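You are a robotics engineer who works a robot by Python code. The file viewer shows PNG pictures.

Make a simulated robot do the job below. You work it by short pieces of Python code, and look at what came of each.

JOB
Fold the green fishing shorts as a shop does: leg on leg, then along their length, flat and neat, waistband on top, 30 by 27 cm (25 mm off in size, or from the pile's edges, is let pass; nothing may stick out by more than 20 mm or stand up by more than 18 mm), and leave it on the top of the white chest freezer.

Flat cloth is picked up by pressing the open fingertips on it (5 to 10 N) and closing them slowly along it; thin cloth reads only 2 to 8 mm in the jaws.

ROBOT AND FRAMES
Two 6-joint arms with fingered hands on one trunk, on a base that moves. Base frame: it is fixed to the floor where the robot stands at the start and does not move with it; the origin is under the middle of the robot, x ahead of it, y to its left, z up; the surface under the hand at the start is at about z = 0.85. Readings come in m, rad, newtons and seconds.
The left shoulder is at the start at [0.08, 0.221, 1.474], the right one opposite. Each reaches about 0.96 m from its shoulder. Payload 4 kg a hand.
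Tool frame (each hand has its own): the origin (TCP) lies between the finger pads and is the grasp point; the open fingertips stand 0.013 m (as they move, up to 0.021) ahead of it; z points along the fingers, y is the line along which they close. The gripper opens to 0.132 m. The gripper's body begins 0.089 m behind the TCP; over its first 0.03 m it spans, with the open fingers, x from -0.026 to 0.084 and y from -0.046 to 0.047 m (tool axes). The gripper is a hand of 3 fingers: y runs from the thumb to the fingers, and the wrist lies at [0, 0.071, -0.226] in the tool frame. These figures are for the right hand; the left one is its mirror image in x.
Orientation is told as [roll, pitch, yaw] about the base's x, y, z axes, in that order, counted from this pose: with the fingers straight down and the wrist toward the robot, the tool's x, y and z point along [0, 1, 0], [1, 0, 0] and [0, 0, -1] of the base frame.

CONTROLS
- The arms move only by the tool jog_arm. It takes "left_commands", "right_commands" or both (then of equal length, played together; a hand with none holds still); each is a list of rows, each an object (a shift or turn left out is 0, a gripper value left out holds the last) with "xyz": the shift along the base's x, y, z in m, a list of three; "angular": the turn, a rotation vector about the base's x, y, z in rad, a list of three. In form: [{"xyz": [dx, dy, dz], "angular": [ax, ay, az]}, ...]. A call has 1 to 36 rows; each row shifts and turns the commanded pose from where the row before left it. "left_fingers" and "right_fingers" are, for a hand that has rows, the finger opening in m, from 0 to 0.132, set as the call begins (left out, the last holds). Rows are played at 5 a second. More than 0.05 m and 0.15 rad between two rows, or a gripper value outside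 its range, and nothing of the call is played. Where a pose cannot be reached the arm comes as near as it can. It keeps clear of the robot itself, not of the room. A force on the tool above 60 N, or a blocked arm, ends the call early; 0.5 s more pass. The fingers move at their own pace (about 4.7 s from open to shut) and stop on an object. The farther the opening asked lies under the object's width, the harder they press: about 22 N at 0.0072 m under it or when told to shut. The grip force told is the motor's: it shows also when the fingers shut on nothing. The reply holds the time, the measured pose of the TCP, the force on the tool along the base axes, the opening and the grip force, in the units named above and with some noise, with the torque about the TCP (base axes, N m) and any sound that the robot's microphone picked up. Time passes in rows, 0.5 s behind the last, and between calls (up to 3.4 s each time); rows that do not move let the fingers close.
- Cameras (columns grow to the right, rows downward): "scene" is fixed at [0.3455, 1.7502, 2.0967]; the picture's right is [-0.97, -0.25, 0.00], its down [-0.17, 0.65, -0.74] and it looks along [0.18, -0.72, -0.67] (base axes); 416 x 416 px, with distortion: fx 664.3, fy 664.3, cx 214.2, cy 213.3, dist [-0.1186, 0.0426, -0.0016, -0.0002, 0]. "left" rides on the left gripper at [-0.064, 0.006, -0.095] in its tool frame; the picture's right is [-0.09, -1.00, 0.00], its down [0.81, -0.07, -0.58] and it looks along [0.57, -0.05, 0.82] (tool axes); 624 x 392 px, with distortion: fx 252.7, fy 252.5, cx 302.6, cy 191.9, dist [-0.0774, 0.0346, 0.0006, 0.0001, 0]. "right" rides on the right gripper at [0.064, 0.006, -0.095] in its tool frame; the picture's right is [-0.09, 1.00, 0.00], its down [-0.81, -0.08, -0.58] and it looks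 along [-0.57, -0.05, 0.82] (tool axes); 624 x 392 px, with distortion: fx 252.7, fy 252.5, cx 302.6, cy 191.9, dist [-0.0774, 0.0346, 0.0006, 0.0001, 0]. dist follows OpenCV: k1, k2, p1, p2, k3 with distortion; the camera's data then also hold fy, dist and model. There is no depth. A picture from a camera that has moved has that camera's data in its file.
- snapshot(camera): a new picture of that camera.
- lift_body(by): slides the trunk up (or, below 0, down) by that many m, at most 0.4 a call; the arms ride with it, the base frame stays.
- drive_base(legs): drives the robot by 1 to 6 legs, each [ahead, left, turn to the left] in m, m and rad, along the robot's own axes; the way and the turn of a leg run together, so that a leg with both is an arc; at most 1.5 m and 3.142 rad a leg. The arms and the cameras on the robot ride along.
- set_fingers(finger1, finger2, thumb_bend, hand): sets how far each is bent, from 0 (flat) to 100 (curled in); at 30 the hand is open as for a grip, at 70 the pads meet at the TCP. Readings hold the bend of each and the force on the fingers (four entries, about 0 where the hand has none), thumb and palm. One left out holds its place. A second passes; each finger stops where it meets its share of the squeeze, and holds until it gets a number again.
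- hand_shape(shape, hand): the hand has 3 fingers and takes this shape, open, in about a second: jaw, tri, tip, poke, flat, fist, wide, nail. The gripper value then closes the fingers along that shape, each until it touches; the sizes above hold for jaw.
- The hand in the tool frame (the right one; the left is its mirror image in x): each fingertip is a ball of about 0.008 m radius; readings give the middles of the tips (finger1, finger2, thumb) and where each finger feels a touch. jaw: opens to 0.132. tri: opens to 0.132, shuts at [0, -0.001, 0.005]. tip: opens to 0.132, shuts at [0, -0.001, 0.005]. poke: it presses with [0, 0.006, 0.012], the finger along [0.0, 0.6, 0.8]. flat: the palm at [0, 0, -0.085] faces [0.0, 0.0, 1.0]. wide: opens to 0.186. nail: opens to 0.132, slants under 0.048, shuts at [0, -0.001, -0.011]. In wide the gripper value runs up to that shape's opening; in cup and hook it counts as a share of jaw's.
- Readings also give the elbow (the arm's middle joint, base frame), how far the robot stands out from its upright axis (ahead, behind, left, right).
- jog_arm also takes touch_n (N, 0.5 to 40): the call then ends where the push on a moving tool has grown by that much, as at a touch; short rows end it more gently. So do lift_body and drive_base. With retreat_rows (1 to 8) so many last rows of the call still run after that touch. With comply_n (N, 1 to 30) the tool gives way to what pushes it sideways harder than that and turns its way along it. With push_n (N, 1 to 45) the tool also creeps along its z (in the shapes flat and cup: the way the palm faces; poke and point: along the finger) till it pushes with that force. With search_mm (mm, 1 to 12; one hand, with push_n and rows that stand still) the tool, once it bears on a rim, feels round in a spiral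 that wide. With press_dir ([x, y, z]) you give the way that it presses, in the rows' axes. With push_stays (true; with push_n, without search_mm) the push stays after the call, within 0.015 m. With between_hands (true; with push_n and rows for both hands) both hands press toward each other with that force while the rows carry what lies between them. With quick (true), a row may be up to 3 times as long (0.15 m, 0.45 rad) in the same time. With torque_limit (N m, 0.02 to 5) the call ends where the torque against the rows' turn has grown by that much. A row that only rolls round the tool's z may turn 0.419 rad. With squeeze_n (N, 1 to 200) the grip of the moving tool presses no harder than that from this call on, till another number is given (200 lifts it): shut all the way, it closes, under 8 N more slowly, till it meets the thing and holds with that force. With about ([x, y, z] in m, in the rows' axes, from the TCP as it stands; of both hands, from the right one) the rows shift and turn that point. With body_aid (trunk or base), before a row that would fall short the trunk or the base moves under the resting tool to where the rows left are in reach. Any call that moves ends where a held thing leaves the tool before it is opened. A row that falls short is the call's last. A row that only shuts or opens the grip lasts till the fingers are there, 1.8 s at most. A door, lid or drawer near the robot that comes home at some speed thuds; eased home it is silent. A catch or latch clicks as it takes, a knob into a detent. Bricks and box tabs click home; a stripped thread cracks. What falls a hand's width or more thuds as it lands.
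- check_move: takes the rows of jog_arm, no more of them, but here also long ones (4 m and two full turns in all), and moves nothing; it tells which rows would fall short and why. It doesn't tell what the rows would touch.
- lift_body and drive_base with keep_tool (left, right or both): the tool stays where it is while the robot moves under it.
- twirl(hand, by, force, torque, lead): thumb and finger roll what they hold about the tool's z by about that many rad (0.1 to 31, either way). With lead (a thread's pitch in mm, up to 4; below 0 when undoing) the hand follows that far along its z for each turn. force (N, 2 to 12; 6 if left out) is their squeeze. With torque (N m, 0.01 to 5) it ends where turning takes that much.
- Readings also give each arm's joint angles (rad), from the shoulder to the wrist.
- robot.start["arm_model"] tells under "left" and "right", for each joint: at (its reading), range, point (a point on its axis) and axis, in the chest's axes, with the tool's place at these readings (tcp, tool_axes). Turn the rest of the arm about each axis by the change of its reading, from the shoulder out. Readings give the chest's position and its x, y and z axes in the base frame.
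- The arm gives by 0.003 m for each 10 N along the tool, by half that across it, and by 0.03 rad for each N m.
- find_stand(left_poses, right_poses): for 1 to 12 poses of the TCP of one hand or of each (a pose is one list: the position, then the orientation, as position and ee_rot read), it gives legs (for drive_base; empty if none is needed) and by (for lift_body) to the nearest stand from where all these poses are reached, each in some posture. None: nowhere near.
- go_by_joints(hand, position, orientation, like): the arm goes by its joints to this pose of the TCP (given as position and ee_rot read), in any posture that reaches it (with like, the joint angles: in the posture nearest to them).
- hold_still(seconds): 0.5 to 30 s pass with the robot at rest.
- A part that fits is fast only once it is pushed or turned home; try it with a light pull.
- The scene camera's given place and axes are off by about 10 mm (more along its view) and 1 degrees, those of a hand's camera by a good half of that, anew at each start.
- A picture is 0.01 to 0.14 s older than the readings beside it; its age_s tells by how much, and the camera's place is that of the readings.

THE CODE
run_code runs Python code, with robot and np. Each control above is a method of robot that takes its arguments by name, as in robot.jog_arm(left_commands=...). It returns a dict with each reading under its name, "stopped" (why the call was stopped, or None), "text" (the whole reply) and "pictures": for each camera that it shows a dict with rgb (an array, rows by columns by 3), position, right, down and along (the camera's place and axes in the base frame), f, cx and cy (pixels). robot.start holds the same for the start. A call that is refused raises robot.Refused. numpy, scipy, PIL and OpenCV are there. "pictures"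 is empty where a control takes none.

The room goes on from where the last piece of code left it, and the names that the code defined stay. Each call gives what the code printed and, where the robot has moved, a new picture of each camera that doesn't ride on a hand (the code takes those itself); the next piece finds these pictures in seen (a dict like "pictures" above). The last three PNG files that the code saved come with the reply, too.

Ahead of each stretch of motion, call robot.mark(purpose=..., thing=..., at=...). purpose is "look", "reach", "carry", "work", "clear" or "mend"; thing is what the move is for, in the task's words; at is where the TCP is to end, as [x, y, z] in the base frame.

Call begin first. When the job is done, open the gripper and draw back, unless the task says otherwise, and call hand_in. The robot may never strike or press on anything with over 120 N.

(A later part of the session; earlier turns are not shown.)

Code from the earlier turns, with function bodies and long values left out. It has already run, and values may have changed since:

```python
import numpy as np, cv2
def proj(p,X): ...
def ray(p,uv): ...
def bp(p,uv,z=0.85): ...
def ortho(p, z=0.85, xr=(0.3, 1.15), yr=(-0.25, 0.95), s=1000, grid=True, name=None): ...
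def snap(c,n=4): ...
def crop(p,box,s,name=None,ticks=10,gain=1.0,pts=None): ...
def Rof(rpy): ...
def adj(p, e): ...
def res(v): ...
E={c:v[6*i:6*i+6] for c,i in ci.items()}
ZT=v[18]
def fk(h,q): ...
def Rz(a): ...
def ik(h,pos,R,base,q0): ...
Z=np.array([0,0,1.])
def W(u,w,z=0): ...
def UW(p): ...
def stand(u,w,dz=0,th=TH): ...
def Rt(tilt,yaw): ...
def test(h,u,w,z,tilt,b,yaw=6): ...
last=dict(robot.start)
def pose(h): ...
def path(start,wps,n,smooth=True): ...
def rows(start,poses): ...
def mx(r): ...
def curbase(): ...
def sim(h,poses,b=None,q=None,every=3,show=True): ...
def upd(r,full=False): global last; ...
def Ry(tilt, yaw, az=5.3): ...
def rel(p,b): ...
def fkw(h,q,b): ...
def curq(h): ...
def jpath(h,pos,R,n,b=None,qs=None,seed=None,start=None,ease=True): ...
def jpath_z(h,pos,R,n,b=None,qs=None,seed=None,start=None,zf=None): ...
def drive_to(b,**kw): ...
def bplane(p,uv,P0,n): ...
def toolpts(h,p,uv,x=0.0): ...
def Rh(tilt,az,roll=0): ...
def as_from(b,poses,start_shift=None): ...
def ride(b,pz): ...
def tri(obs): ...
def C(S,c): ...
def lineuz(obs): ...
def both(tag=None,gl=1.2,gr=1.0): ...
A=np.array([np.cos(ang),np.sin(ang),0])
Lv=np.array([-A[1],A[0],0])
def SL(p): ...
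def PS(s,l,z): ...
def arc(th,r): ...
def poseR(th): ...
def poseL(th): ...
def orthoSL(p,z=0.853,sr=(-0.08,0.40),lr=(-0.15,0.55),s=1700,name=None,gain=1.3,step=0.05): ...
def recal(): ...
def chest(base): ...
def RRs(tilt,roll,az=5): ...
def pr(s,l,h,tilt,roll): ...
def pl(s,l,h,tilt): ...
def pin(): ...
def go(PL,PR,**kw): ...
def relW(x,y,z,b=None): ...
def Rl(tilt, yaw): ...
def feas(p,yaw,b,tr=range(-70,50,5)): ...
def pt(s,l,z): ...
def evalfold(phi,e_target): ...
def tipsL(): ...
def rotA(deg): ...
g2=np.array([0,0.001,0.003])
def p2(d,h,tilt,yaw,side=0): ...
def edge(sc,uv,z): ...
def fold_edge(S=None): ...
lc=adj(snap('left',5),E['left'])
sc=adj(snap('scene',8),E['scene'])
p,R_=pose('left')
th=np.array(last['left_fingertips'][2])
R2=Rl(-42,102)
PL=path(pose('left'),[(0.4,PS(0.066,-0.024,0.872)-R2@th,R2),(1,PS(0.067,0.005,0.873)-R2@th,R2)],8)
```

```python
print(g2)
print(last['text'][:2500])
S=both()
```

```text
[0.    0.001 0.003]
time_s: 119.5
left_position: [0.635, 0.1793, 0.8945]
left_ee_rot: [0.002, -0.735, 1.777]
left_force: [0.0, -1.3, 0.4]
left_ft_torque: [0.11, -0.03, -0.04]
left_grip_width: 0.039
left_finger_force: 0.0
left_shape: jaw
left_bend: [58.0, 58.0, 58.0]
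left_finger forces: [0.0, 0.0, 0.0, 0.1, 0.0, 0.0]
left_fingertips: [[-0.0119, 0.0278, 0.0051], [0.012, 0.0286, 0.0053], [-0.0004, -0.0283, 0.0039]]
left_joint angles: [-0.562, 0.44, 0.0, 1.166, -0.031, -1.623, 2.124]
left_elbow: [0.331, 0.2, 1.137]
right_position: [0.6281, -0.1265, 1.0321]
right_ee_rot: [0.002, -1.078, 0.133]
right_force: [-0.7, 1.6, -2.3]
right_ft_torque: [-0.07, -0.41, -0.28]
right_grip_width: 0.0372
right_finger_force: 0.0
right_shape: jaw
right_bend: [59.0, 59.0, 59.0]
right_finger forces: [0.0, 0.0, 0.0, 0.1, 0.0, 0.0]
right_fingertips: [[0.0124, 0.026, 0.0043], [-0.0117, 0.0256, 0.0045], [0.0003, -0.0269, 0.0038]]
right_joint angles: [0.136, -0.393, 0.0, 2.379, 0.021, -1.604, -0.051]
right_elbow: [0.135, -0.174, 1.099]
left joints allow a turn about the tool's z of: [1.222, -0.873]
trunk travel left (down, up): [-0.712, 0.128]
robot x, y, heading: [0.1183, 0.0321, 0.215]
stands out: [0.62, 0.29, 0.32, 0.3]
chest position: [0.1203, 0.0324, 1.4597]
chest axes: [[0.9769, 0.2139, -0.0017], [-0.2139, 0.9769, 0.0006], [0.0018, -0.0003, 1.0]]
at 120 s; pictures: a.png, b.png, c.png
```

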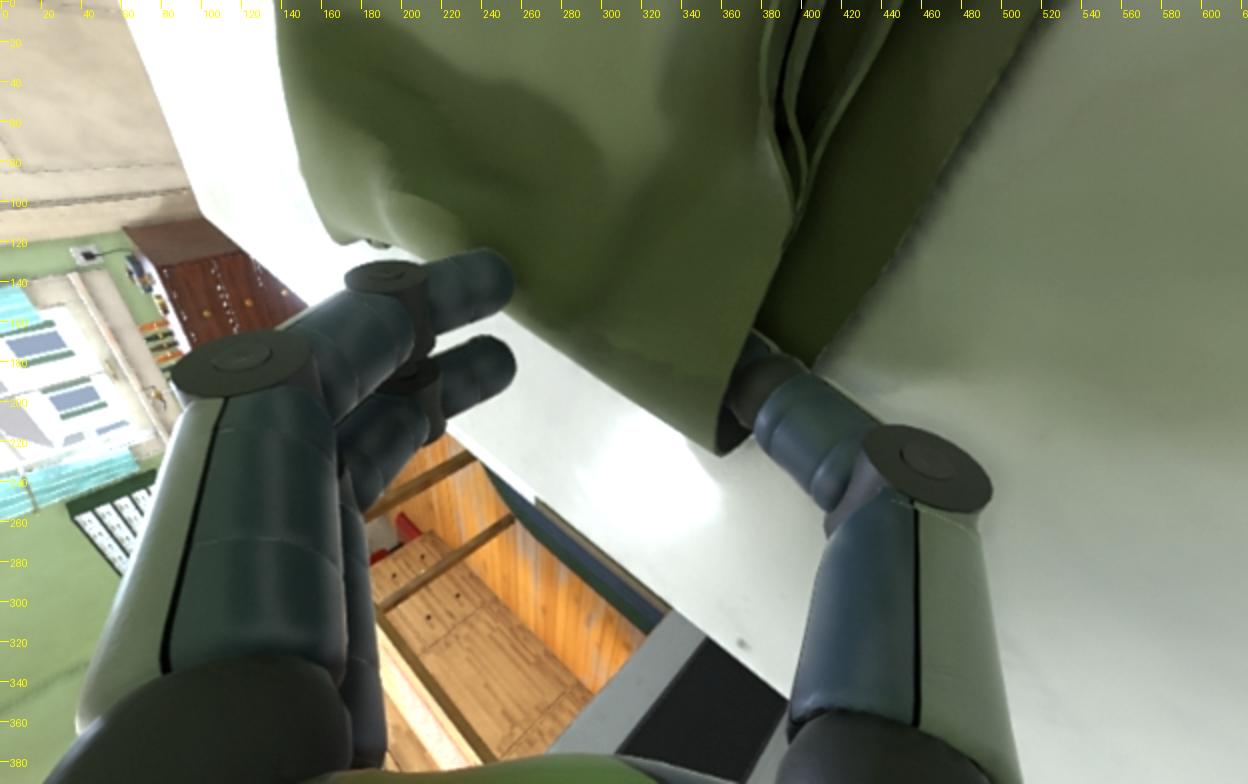

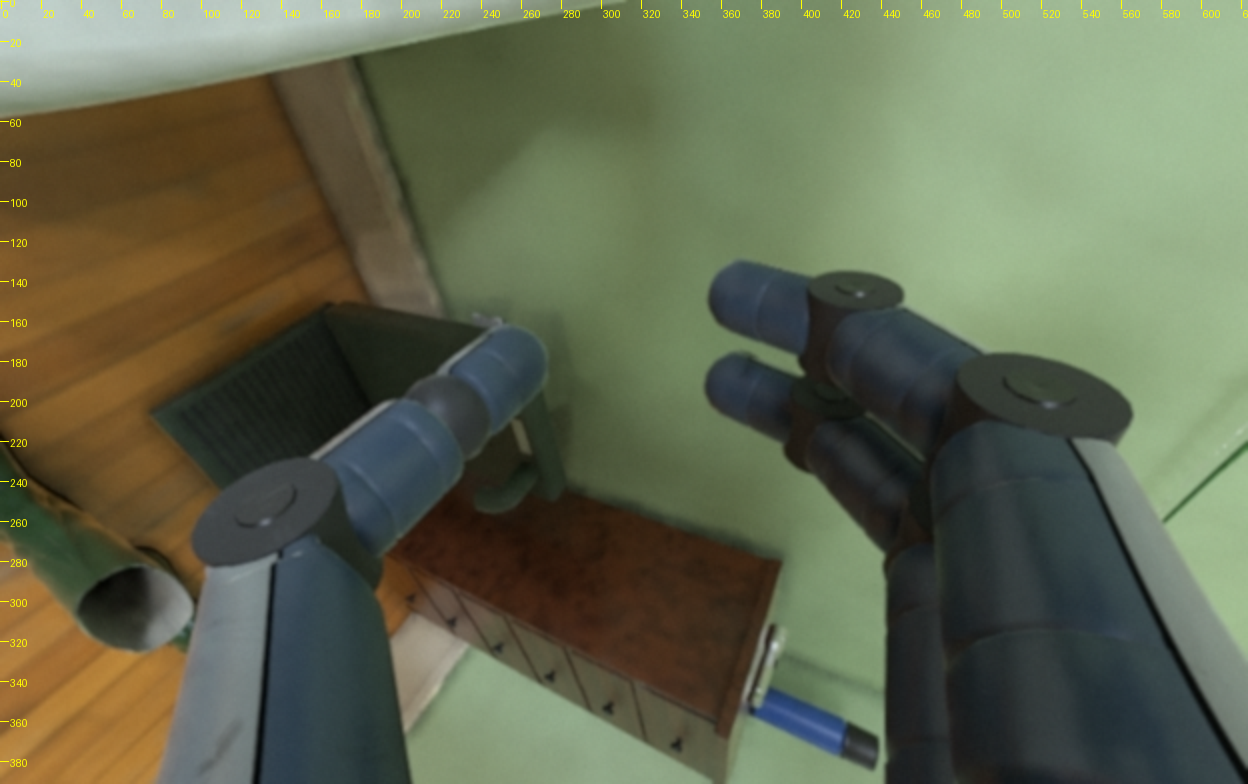

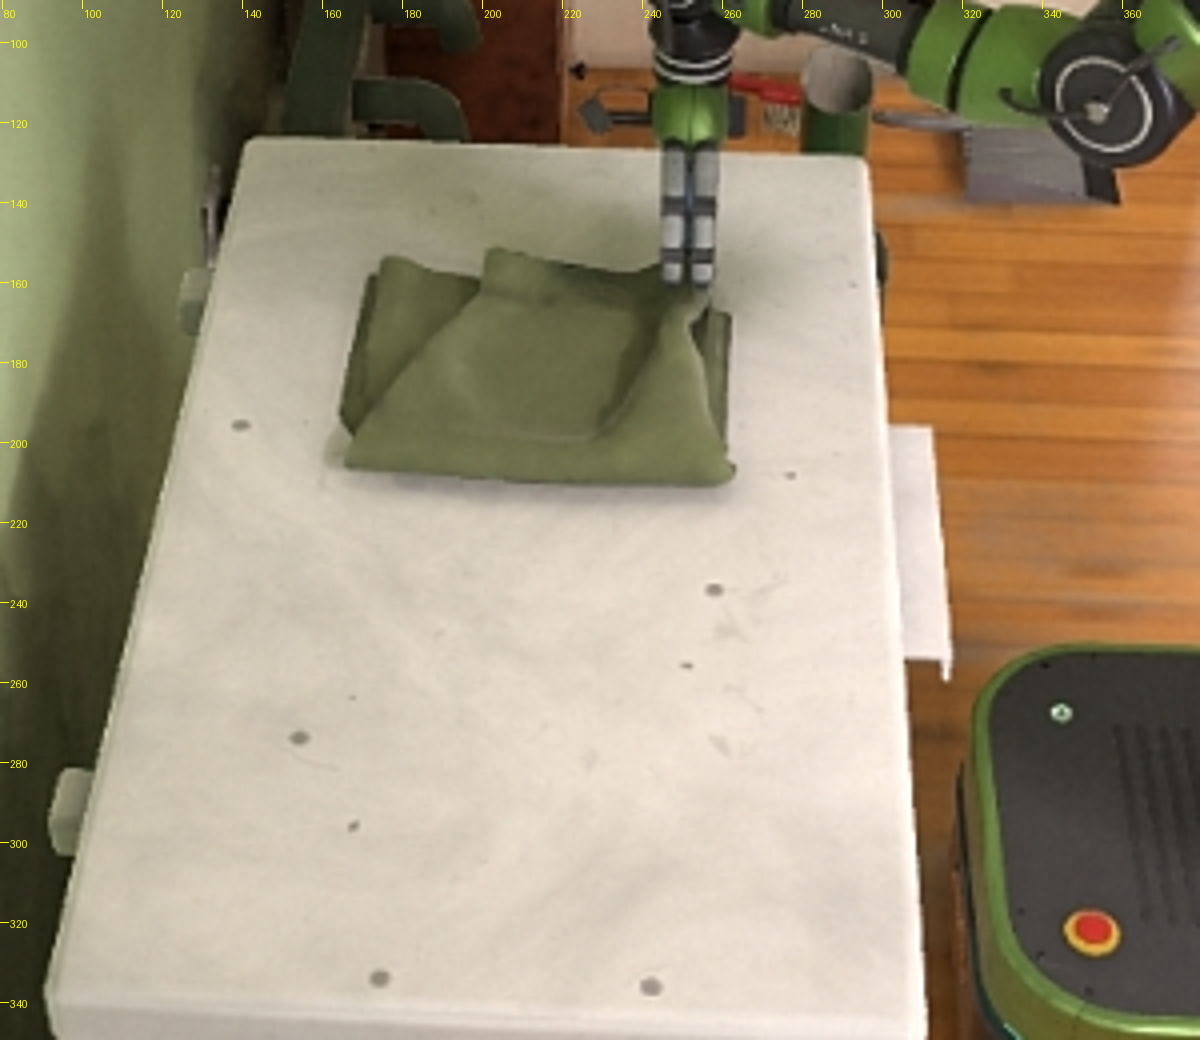

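```python
p,R_=pose('left')
tgt=p-Lv*0.008
robot.mark(purpose='mend',thing='near waist corner of the green fishing shorts',at=[float(x) for x in tgt])
P=path((p,R_),[(1,tgt,R_)],6)+[(tgt,R_)]*3
go(P,None,left_fingers=0.0,squeeze_n=14)
print(tipsL().round(4)); print(last['left_finger forces'])
S=both(); print(fold_edge())
crop(snap('scene',6),(150,120,280,225),9,'b.png',gain=1.3)
```

```text
[(np.float64(0.0013333333333333485), np.float64(6.71659589620709e-17))]
stopped: None t 121.8 base [0.1183, 0.0321, 0.215] chest [0.1203, 0.0323, 1.4597]
left p [0.6358, 0.1719, 0.8941] uw [0.1468 0.0325 0.8941] rpy [0.002, -0.737, 1.777] F [0.5, 0.2, 0.0] w 0.0 gf 14.3 q [-0.576, 0.45, 0.0, 1.147, -0.031, -1.616, 2.136]
right p [0.6282, -0.1266, 1.032] uw [ 0.0758 -0.2575  1.032 ] rpy [0.002, -1.078, 0.133] F [-0.6, 1.5, -2.5] w 0.0372 gf 0.1 q [0.136, -0.393, 0.0, 2.379, 0.021, -1.604, -0.051]
[[0.0751 0.0262 0.894 ]
 [0.0518 0.0244 0.8945]
 [0.0642 0.015  0.8865]]
[0.1, 0.1, 0.1, 0.1, 0.0, 0.0]
[[0.26, 0.235], [0.209, 0.232], [0.153, 0.226], [0.098, 0.22], [0.042, 0.211], [0.026, 0.21]]
at 122 s; pictures: scene, a.png, c.png, b.png
```

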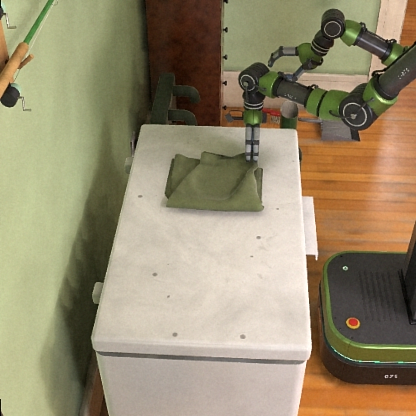

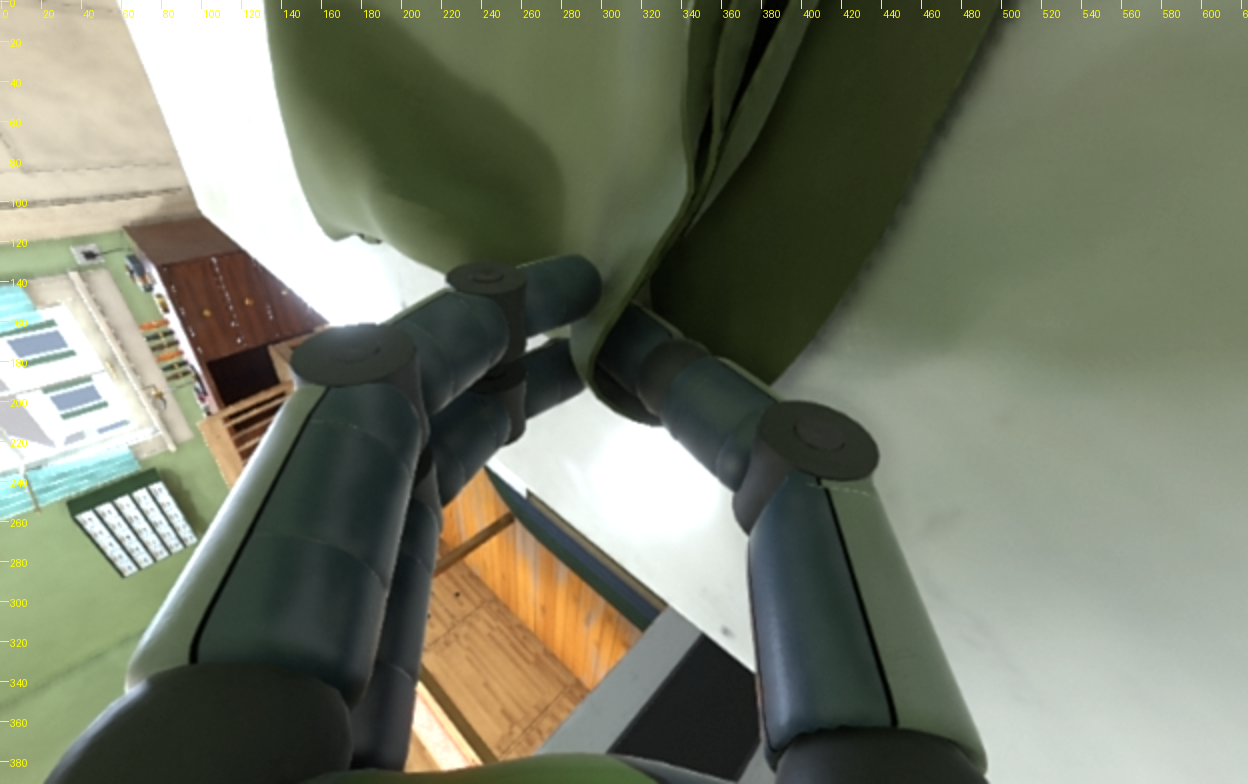

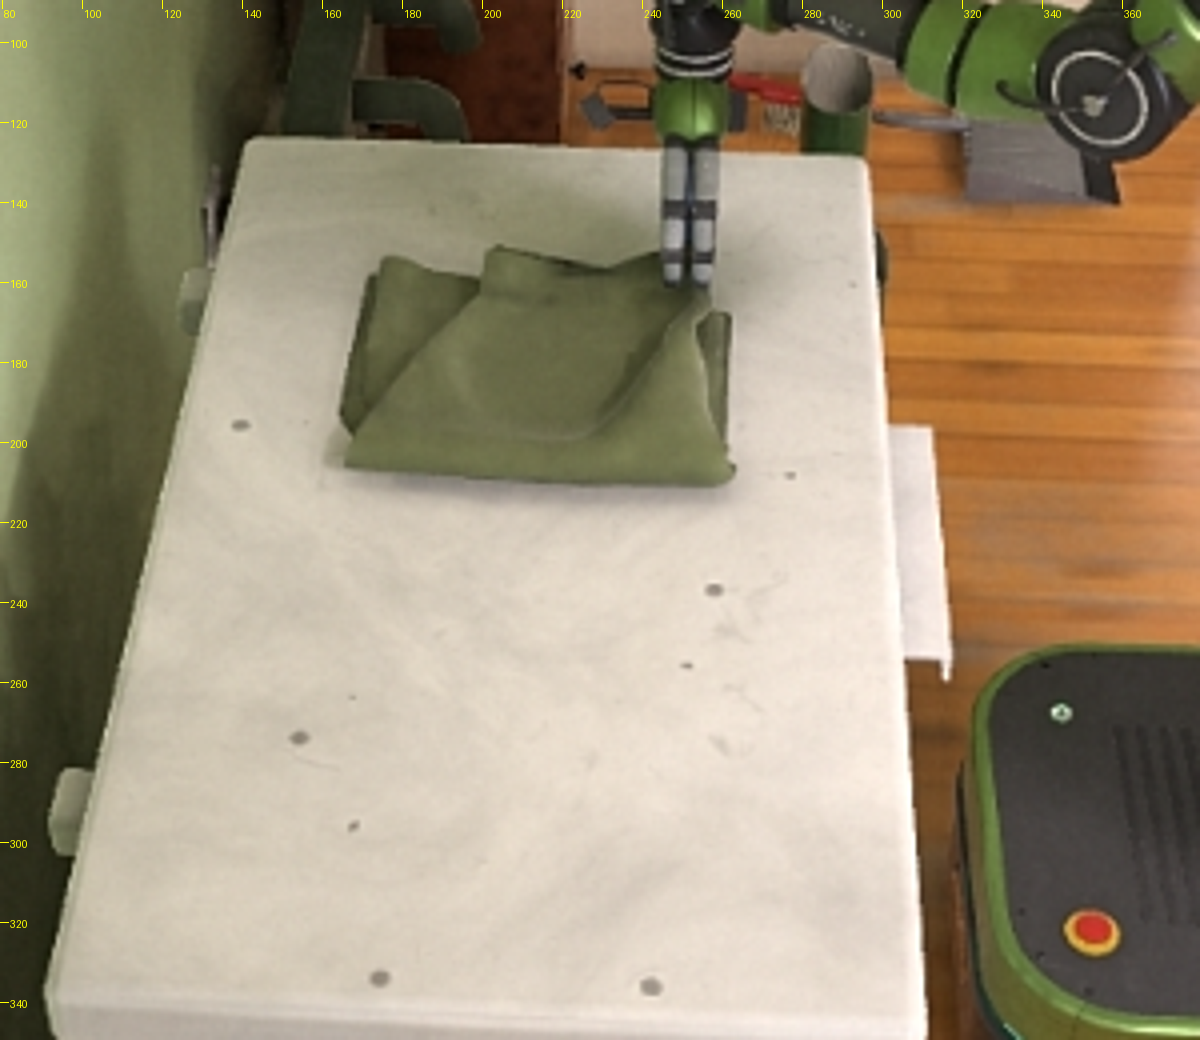

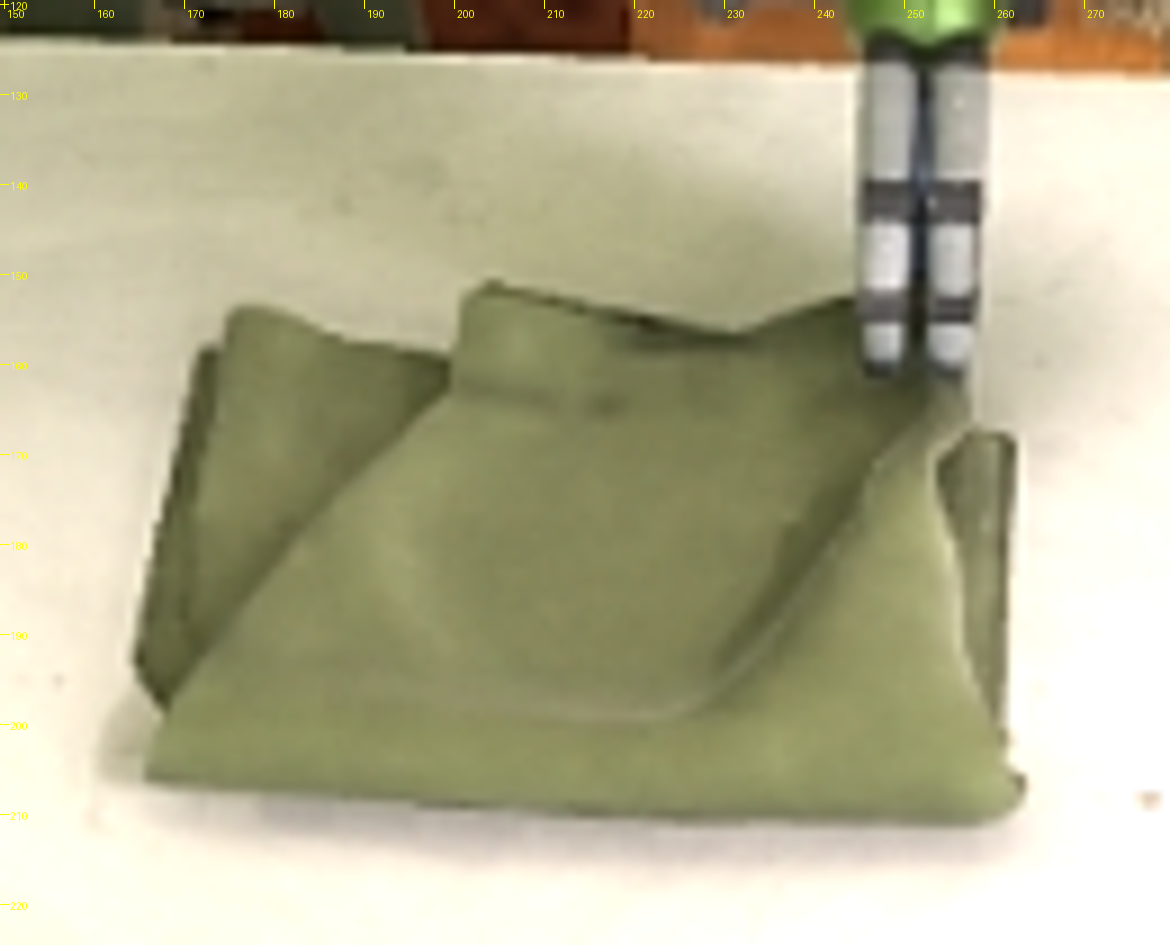

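```python
p,R_=pose('left')
print(SL(p))
tgt=p-Lv*0.026-A*0.008+Z*0.018
robot.mark(purpose='mend',thing='near waist corner of the green fishing shorts',at=[float(x) for x in p-Lv*0.043-A*0.012-Z*0.008])
P=path((p,R_),[(0.5,p-Lv*0.011-A*0.003+Z*0.014,R_),(1,tgt,R_)],6)
go(P,None)
print(tipsL().round(4)); print(last['left_finger forces'])
S=both(); print(fold_edge())
crop(snap('scene',6),(150,120,280,225),9,'b.png',gain=1.3)
```

```text
[0.0645 0.0155 0.8941]
[(np.float64(0.006853209610119695), np.float64(5.1492626778156306e-17))]
stopped: None t 123.8 base [0.1183, 0.0321, 0.215] chest [0.1204, 0.0324, 1.4597]
left p [0.6306, 0.1453, 0.9124] uw [0.1361 0.0076 0.9124] rpy [0.002, -0.737, 1.777] F [0.0, 0.2, -0.4] w 0.0 gf 14.1 q [-0.625, 0.464, 0.0, 1.178, -0.031, -1.665, 2.185]
right p [0.6283, -0.1265, 1.032] uw [ 0.0759 -0.2574  1.032 ] rpy [0.002, -1.078, 0.133] F [-0.5, 1.4, -2.7] w 0.0372 gf 0.0 q [0.136, -0.393, 0.0, 2.379, 0.021, -1.604, -0.051]
[[ 0.067  -0.0003  0.9129]
 [ 0.0442 -0.0016  0.9128]
 [ 0.0566 -0.011   0.9048]]
[0.1, 0.1, 0.1, 0.0, 0.0, 0.1]
[[0.265, 0.214], [0.213, 0.213], [0.156, 0.211], [0.099, 0.209], [0.043, 0.205], [0.026, 0.203]]
at 124 s; pictures: scene, a.png, c.png, b.png
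```

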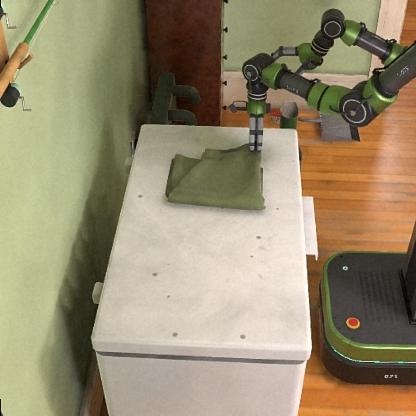

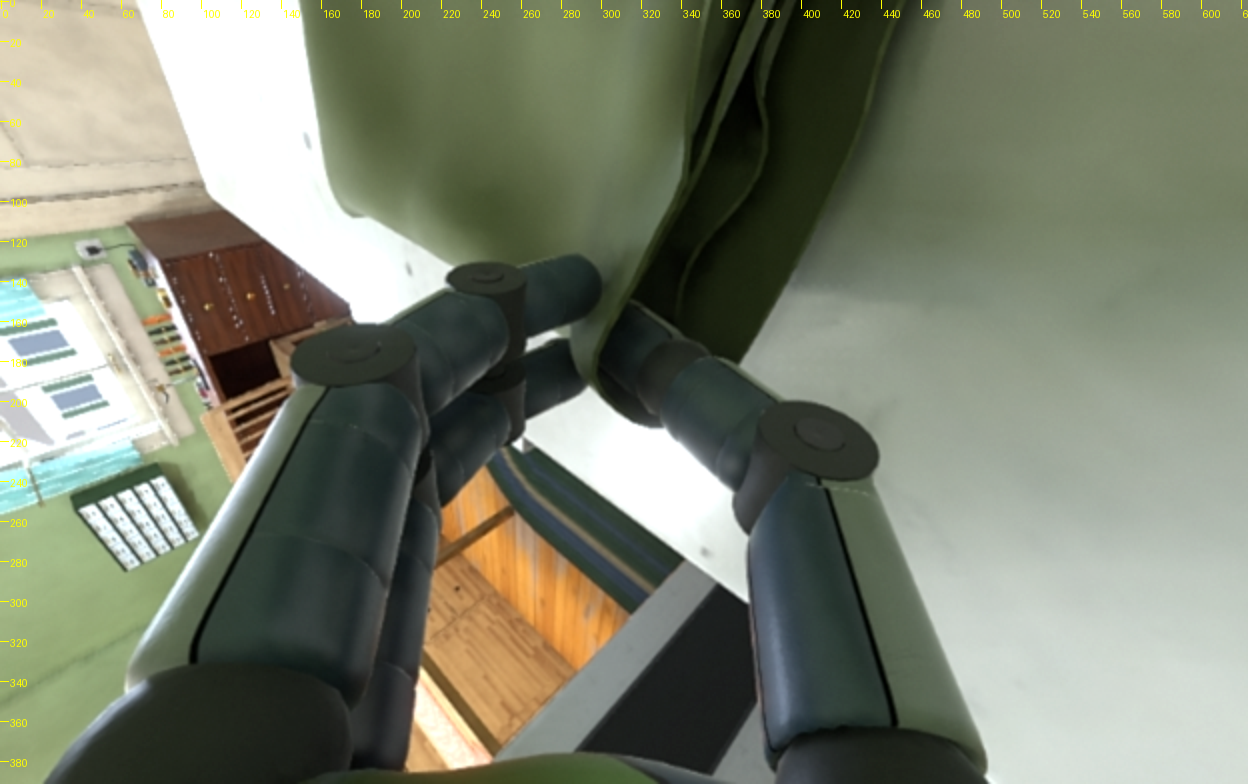

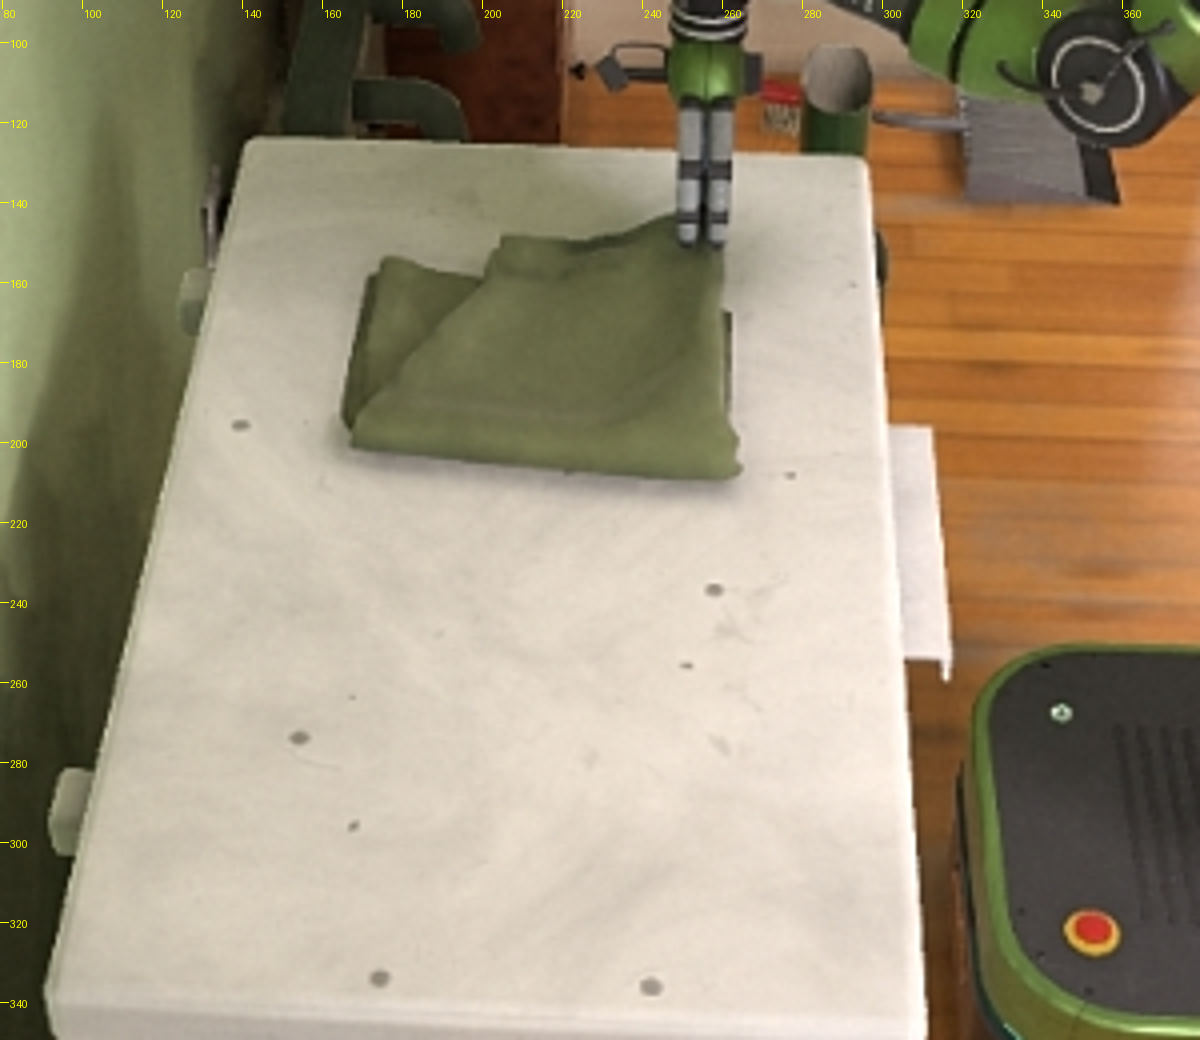

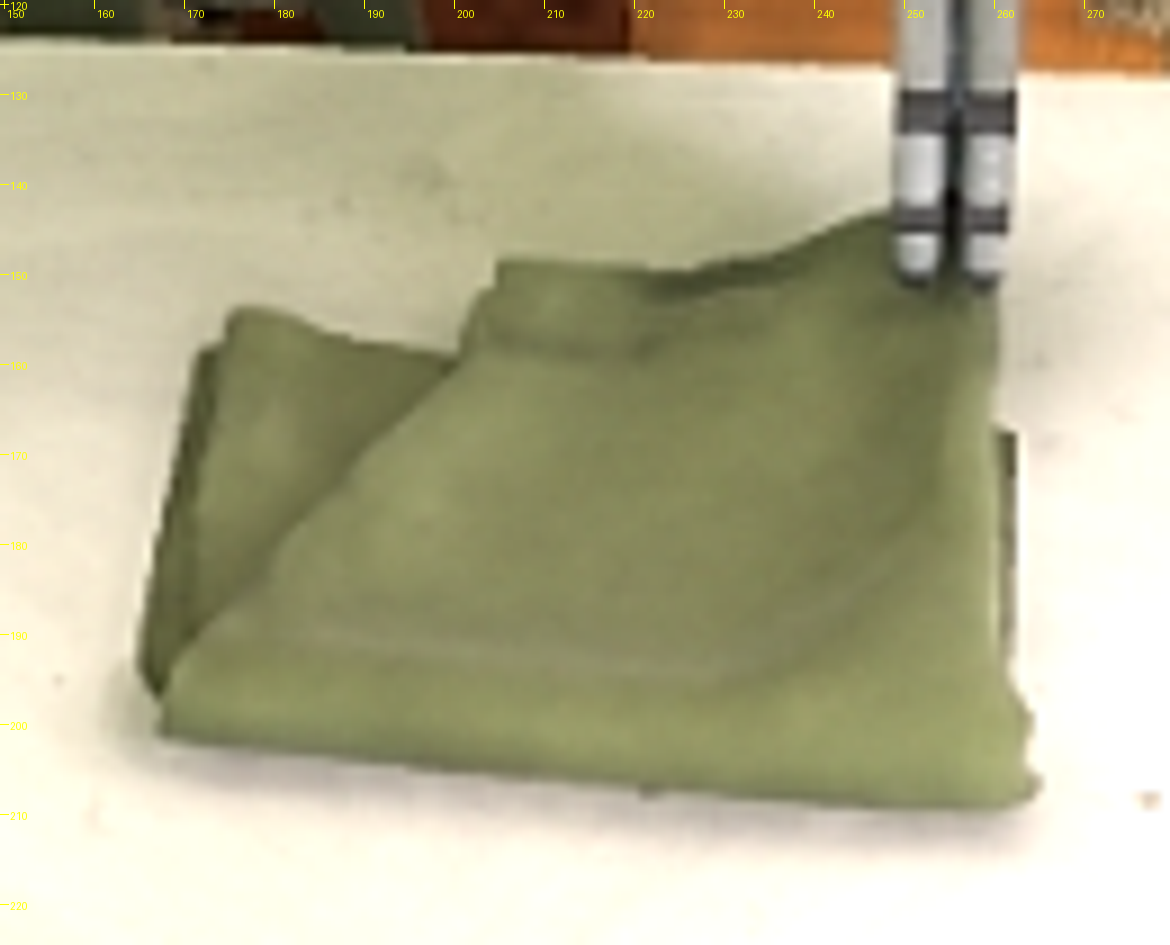

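```python
Sc=snap('scene',8); sc=adj(Sc,E['scene']); lc=C(S,'left')
for nm,uv,z in [('far waist corner',(205,148.3),0.862),('far waist corner',(205,148.3),0.872),('far waist lower',(203,151.5),0.858),('mid edge',(224,149.5),0.858),('mid top',(224,153),0.875),('by clamp',(248,143),0.915),('by clamp',(248,143),0.905),('hem outer',(175.5,153.3),0.86),('hem outer low',(172,158.3),0.852),('hem mid',(199,159),0.853),('hem in',(262,167.5),0.855),('crotch',(265,206.5),0.858),('far crease',(167.5,201),0.858)]:
    print(nm,z,SL(bp(sc,[uv],z))[0].round(3))
# left camera: edge of cloth near the fingers
p,R_=pose('left'); print('tips px',proj(lc,p+np.array(last['left_fingertips'])@R_.T)[0].round(1))
for uv in [(297,185),(305,165),(316,150),(330,122),(343,90),(345,40)]:
    for s_ in (0.05,0.06,0.07,0.08,0.1):
        q=bplane(lc,[uv],PS(s_,0,0),A); print(uv,SL(q)[0].round(3),end=' | ')
    print()
crop(S['left'],(200,0,480,260),4,'a.png',gain=2.0,ticks=20)
```

```text
far waist corner 0.862 [ 0.217 -0.045  0.862]
far waist corner 0.872 [ 0.215 -0.032  0.872]
far waist lower 0.858 [ 0.221 -0.033  0.858]
mid edge 0.858 [ 0.159 -0.055  0.858]
mid top 0.875 [ 0.153 -0.015  0.875]
by clamp 0.915 [ 0.082 -0.024  0.915]
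by clamp 0.905 [ 0.083 -0.038  0.905]
hem outer 0.86 [ 0.302 -0.006  0.86 ]
hem outer low 0.852 [0.31  0.011 0.852]
hem mid 0.853 [0.228 0.    0.853]
hem in 0.855 [0.032 0.01  0.855]
crotch 0.858 [0.003 0.19  0.858]
far crease 0.858 [0.277 0.217 0.858]
tips px [[287.8 146. ]
 [283.4 186.1]
 [311.9 170.3]]
(297, 185) [ 0.05  -0.01   0.912] | (297, 185) [ 0.06  -0.017  0.923] | (297, 185) [ 0.07  -0.025  0.933] | (297, 185) [ 0.08  -0.033  0.944] | (297, 185) [ 0.1   -0.048  0.965] | 
(305, 165) [ 0.05  -0.     0.896] | (305, 165) [ 0.06  -0.009  0.909] | (305, 165) [ 0.07  -0.018  0.921] | (305, 165) [ 0.08  -0.027  0.934] | (305, 165) [ 0.1   -0.045  0.959] | 
(316, 150) [0.05  0.007 0.878] | (316, 150) [ 0.06  -0.003  0.893] | (316, 150) [ 0.07  -0.013  0.908] | (316, 150) [ 0.08  -0.023  0.923] | (316, 150) [ 0.1   -0.043  0.953] | 
(330, 122) [0.05  0.029 0.836] | (330, 122) [0.06  0.016 0.857] | (330, 122) [0.07  0.003 0.878] | (330, 122) [ 0.08  -0.01   0.898] | (330, 122) [ 0.1   -0.036  0.94 ] | 
(343, 90) [0.05  0.073 0.757] | (343, 90) [0.06  0.054 0.788] | (343, 90) [0.07  0.035 0.82 ] | (343, 90) [0.08  0.016 0.851] | (343, 90) [ 0.1   -0.021  0.913] | 
(345, 40) [0.05  0.307 0.417] | (345, 40) [0.06  0.257 0.494] | (345, 40) [0.07  0.207 0.571] | (345, 40) [0.08  0.156 0.648] | (345, 40) [0.1   0.056 0.802] |
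at 124 s; pictures: a.png
```

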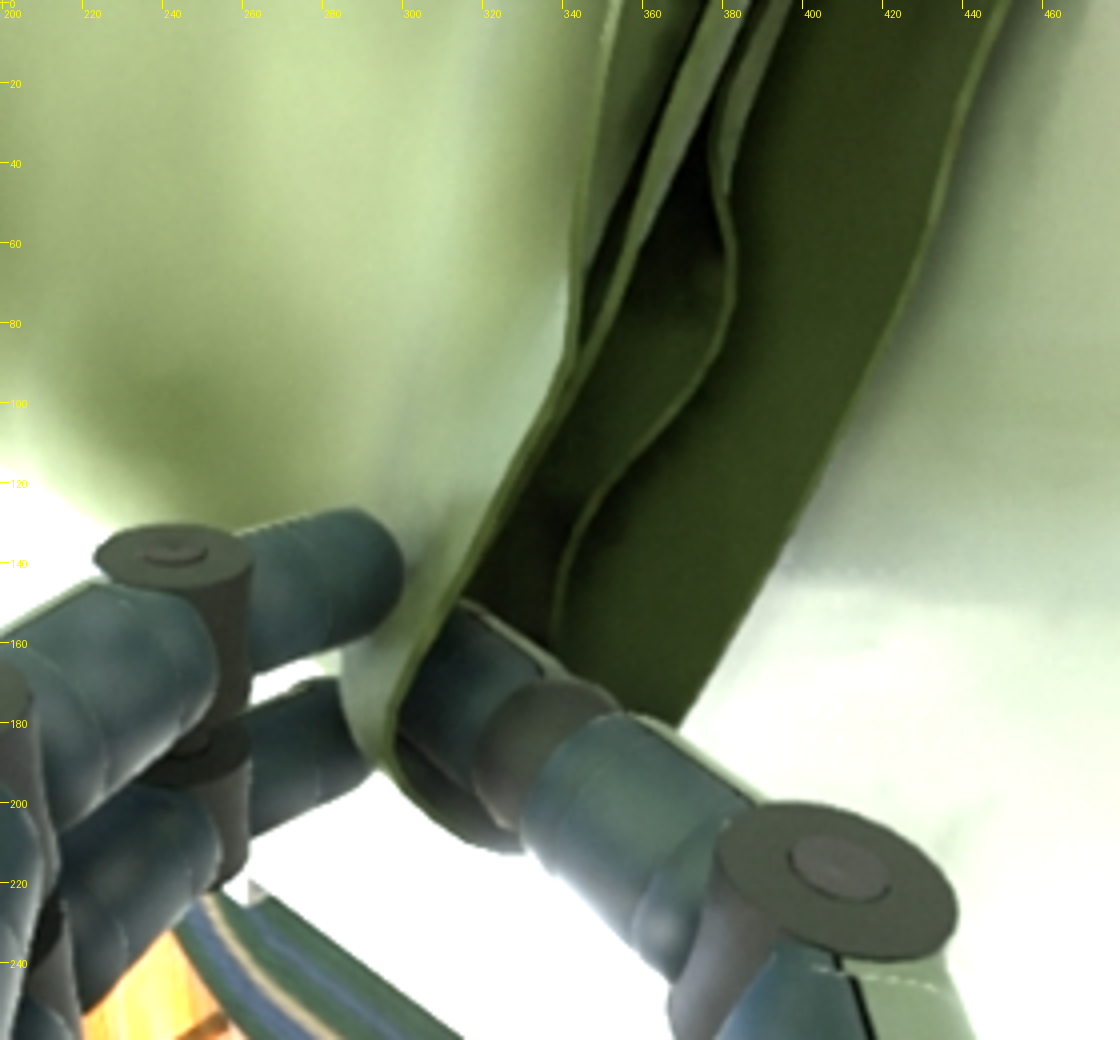

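```python
for uv in [(370,180),(396,128),(416,92),(432,60),(440,22),(450,0)]:
    print(uv,[SL(bp(lc,[uv],z))[0].round(3).tolist() for z in (0.850,0.856,0.865,0.875)])
orthoSL(sc,0.858,lr=(-0.15,0.35),name='a.png',s=2000)
```

```text
(370, 180) [[0.034, -0.022, 0.85], [0.037, -0.024, 0.856], [0.043, -0.026, 0.865], [0.05, -0.03, 0.875]]
(396, 128) [[0.073, -0.024, 0.85], [0.075, -0.025, 0.856], [0.078, -0.028, 0.865], [0.082, -0.031, 0.875]]
(416, 92) [[0.094, -0.026, 0.85], [0.095, -0.028, 0.856], [0.097, -0.03, 0.865], [0.1, -0.033, 0.875]]
(432, 60) [[0.11, -0.027, 0.85], [0.111, -0.028, 0.856], [0.111, -0.031, 0.865], [0.113, -0.034, 0.875]]
(440, 22) [[0.125, -0.023, 0.85], [0.125, -0.025, 0.856], [0.125, -0.028, 0.865], [0.125, -0.031, 0.875]]
(450, 0) [[0.133, -0.023, 0.85], [0.133, -0.025, 0.856], [0.132, -0.028, 0.865], [0.132, -0.031, 0.875]]
at 124 s; pictures: a.png
```

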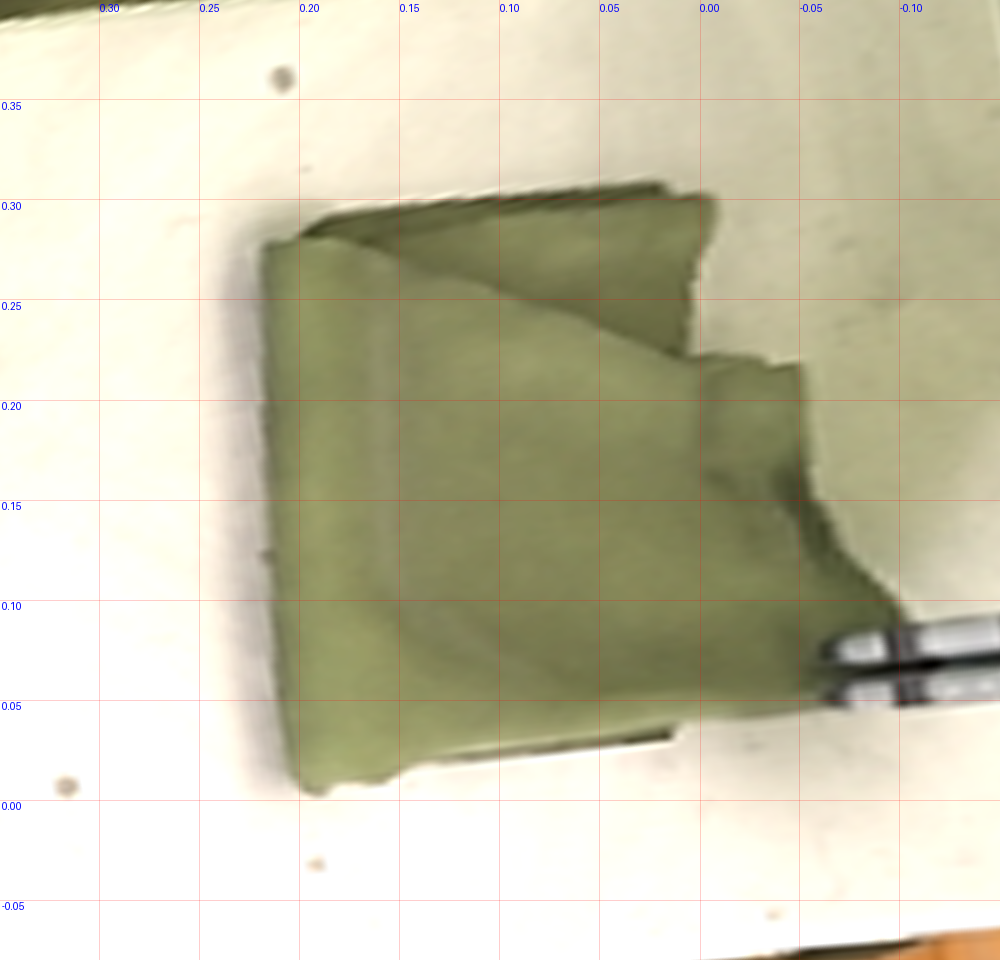

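```python
p,R_=pose('left')
tgt=p-Lv*0.042-A*0.002-Z*0.016
robot.mark(purpose='mend',thing='near waist corner of the green fishing shorts',at=[float(x) for x in tgt])
P=path((p,R_),[(0.55,p-Lv*0.025-A*0.001-Z*0.002,R_),(1,tgt,R_)],9)
go(P,None)
print(tipsL().round(4)); print(last['left_finger forces'])
S=both(gl=1.6); print(fold_edge())
Sc=snap('scene',8); sc=adj(Sc,E['scene']); lc=C(S,'left')
crop(Sc,(150,120,280,225),9,'b.png',gain=1.3)
orthoSL(sc,0.858,lr=(-0.15,0.35),name='c.png',s=2000)
```

```text
[(np.float64(0.006150823174135124), np.float64(5.1492626778156306e-17))]
stopped: None t 126.1 base [0.1183, 0.0321, 0.215] chest [0.1205, 0.032, 1.4597]
left p [0.6321, 0.1032, 0.8964] uw [ 0.1286 -0.0338  0.8964] rpy [0.002, -0.731, 1.777] F [0.5, 0.2, 0.5] w 0.0 gf 14.2 q [-0.689, 0.532, 0.0, 1.023, -0.024, -1.576, 2.253]
right p [0.6282, -0.1268, 1.032] uw [ 0.0758 -0.2577  1.032 ] rpy [0.003, -1.078, 0.131] F [-0.7, 1.6, -2.6] w 0.0372 gf 0.1 q [0.136, -0.393, 0.0, 2.379, 0.021, -1.604, -0.051]
[[ 0.0646 -0.0423  0.8968]
 [ 0.0418 -0.0437  0.8968]
 [ 0.0542 -0.0531  0.8888]]
[0.1, 0.0, 0.0, 0.1, 0.0, 0.1]
[[0.272, 0.184], [0.217, 0.195], [0.16, 0.187], [0.104, 0.18], [0.048, 0.17], [0.031, 0.167]]
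at 126 s; pictures: scene, a.png, b.png, c.png
```

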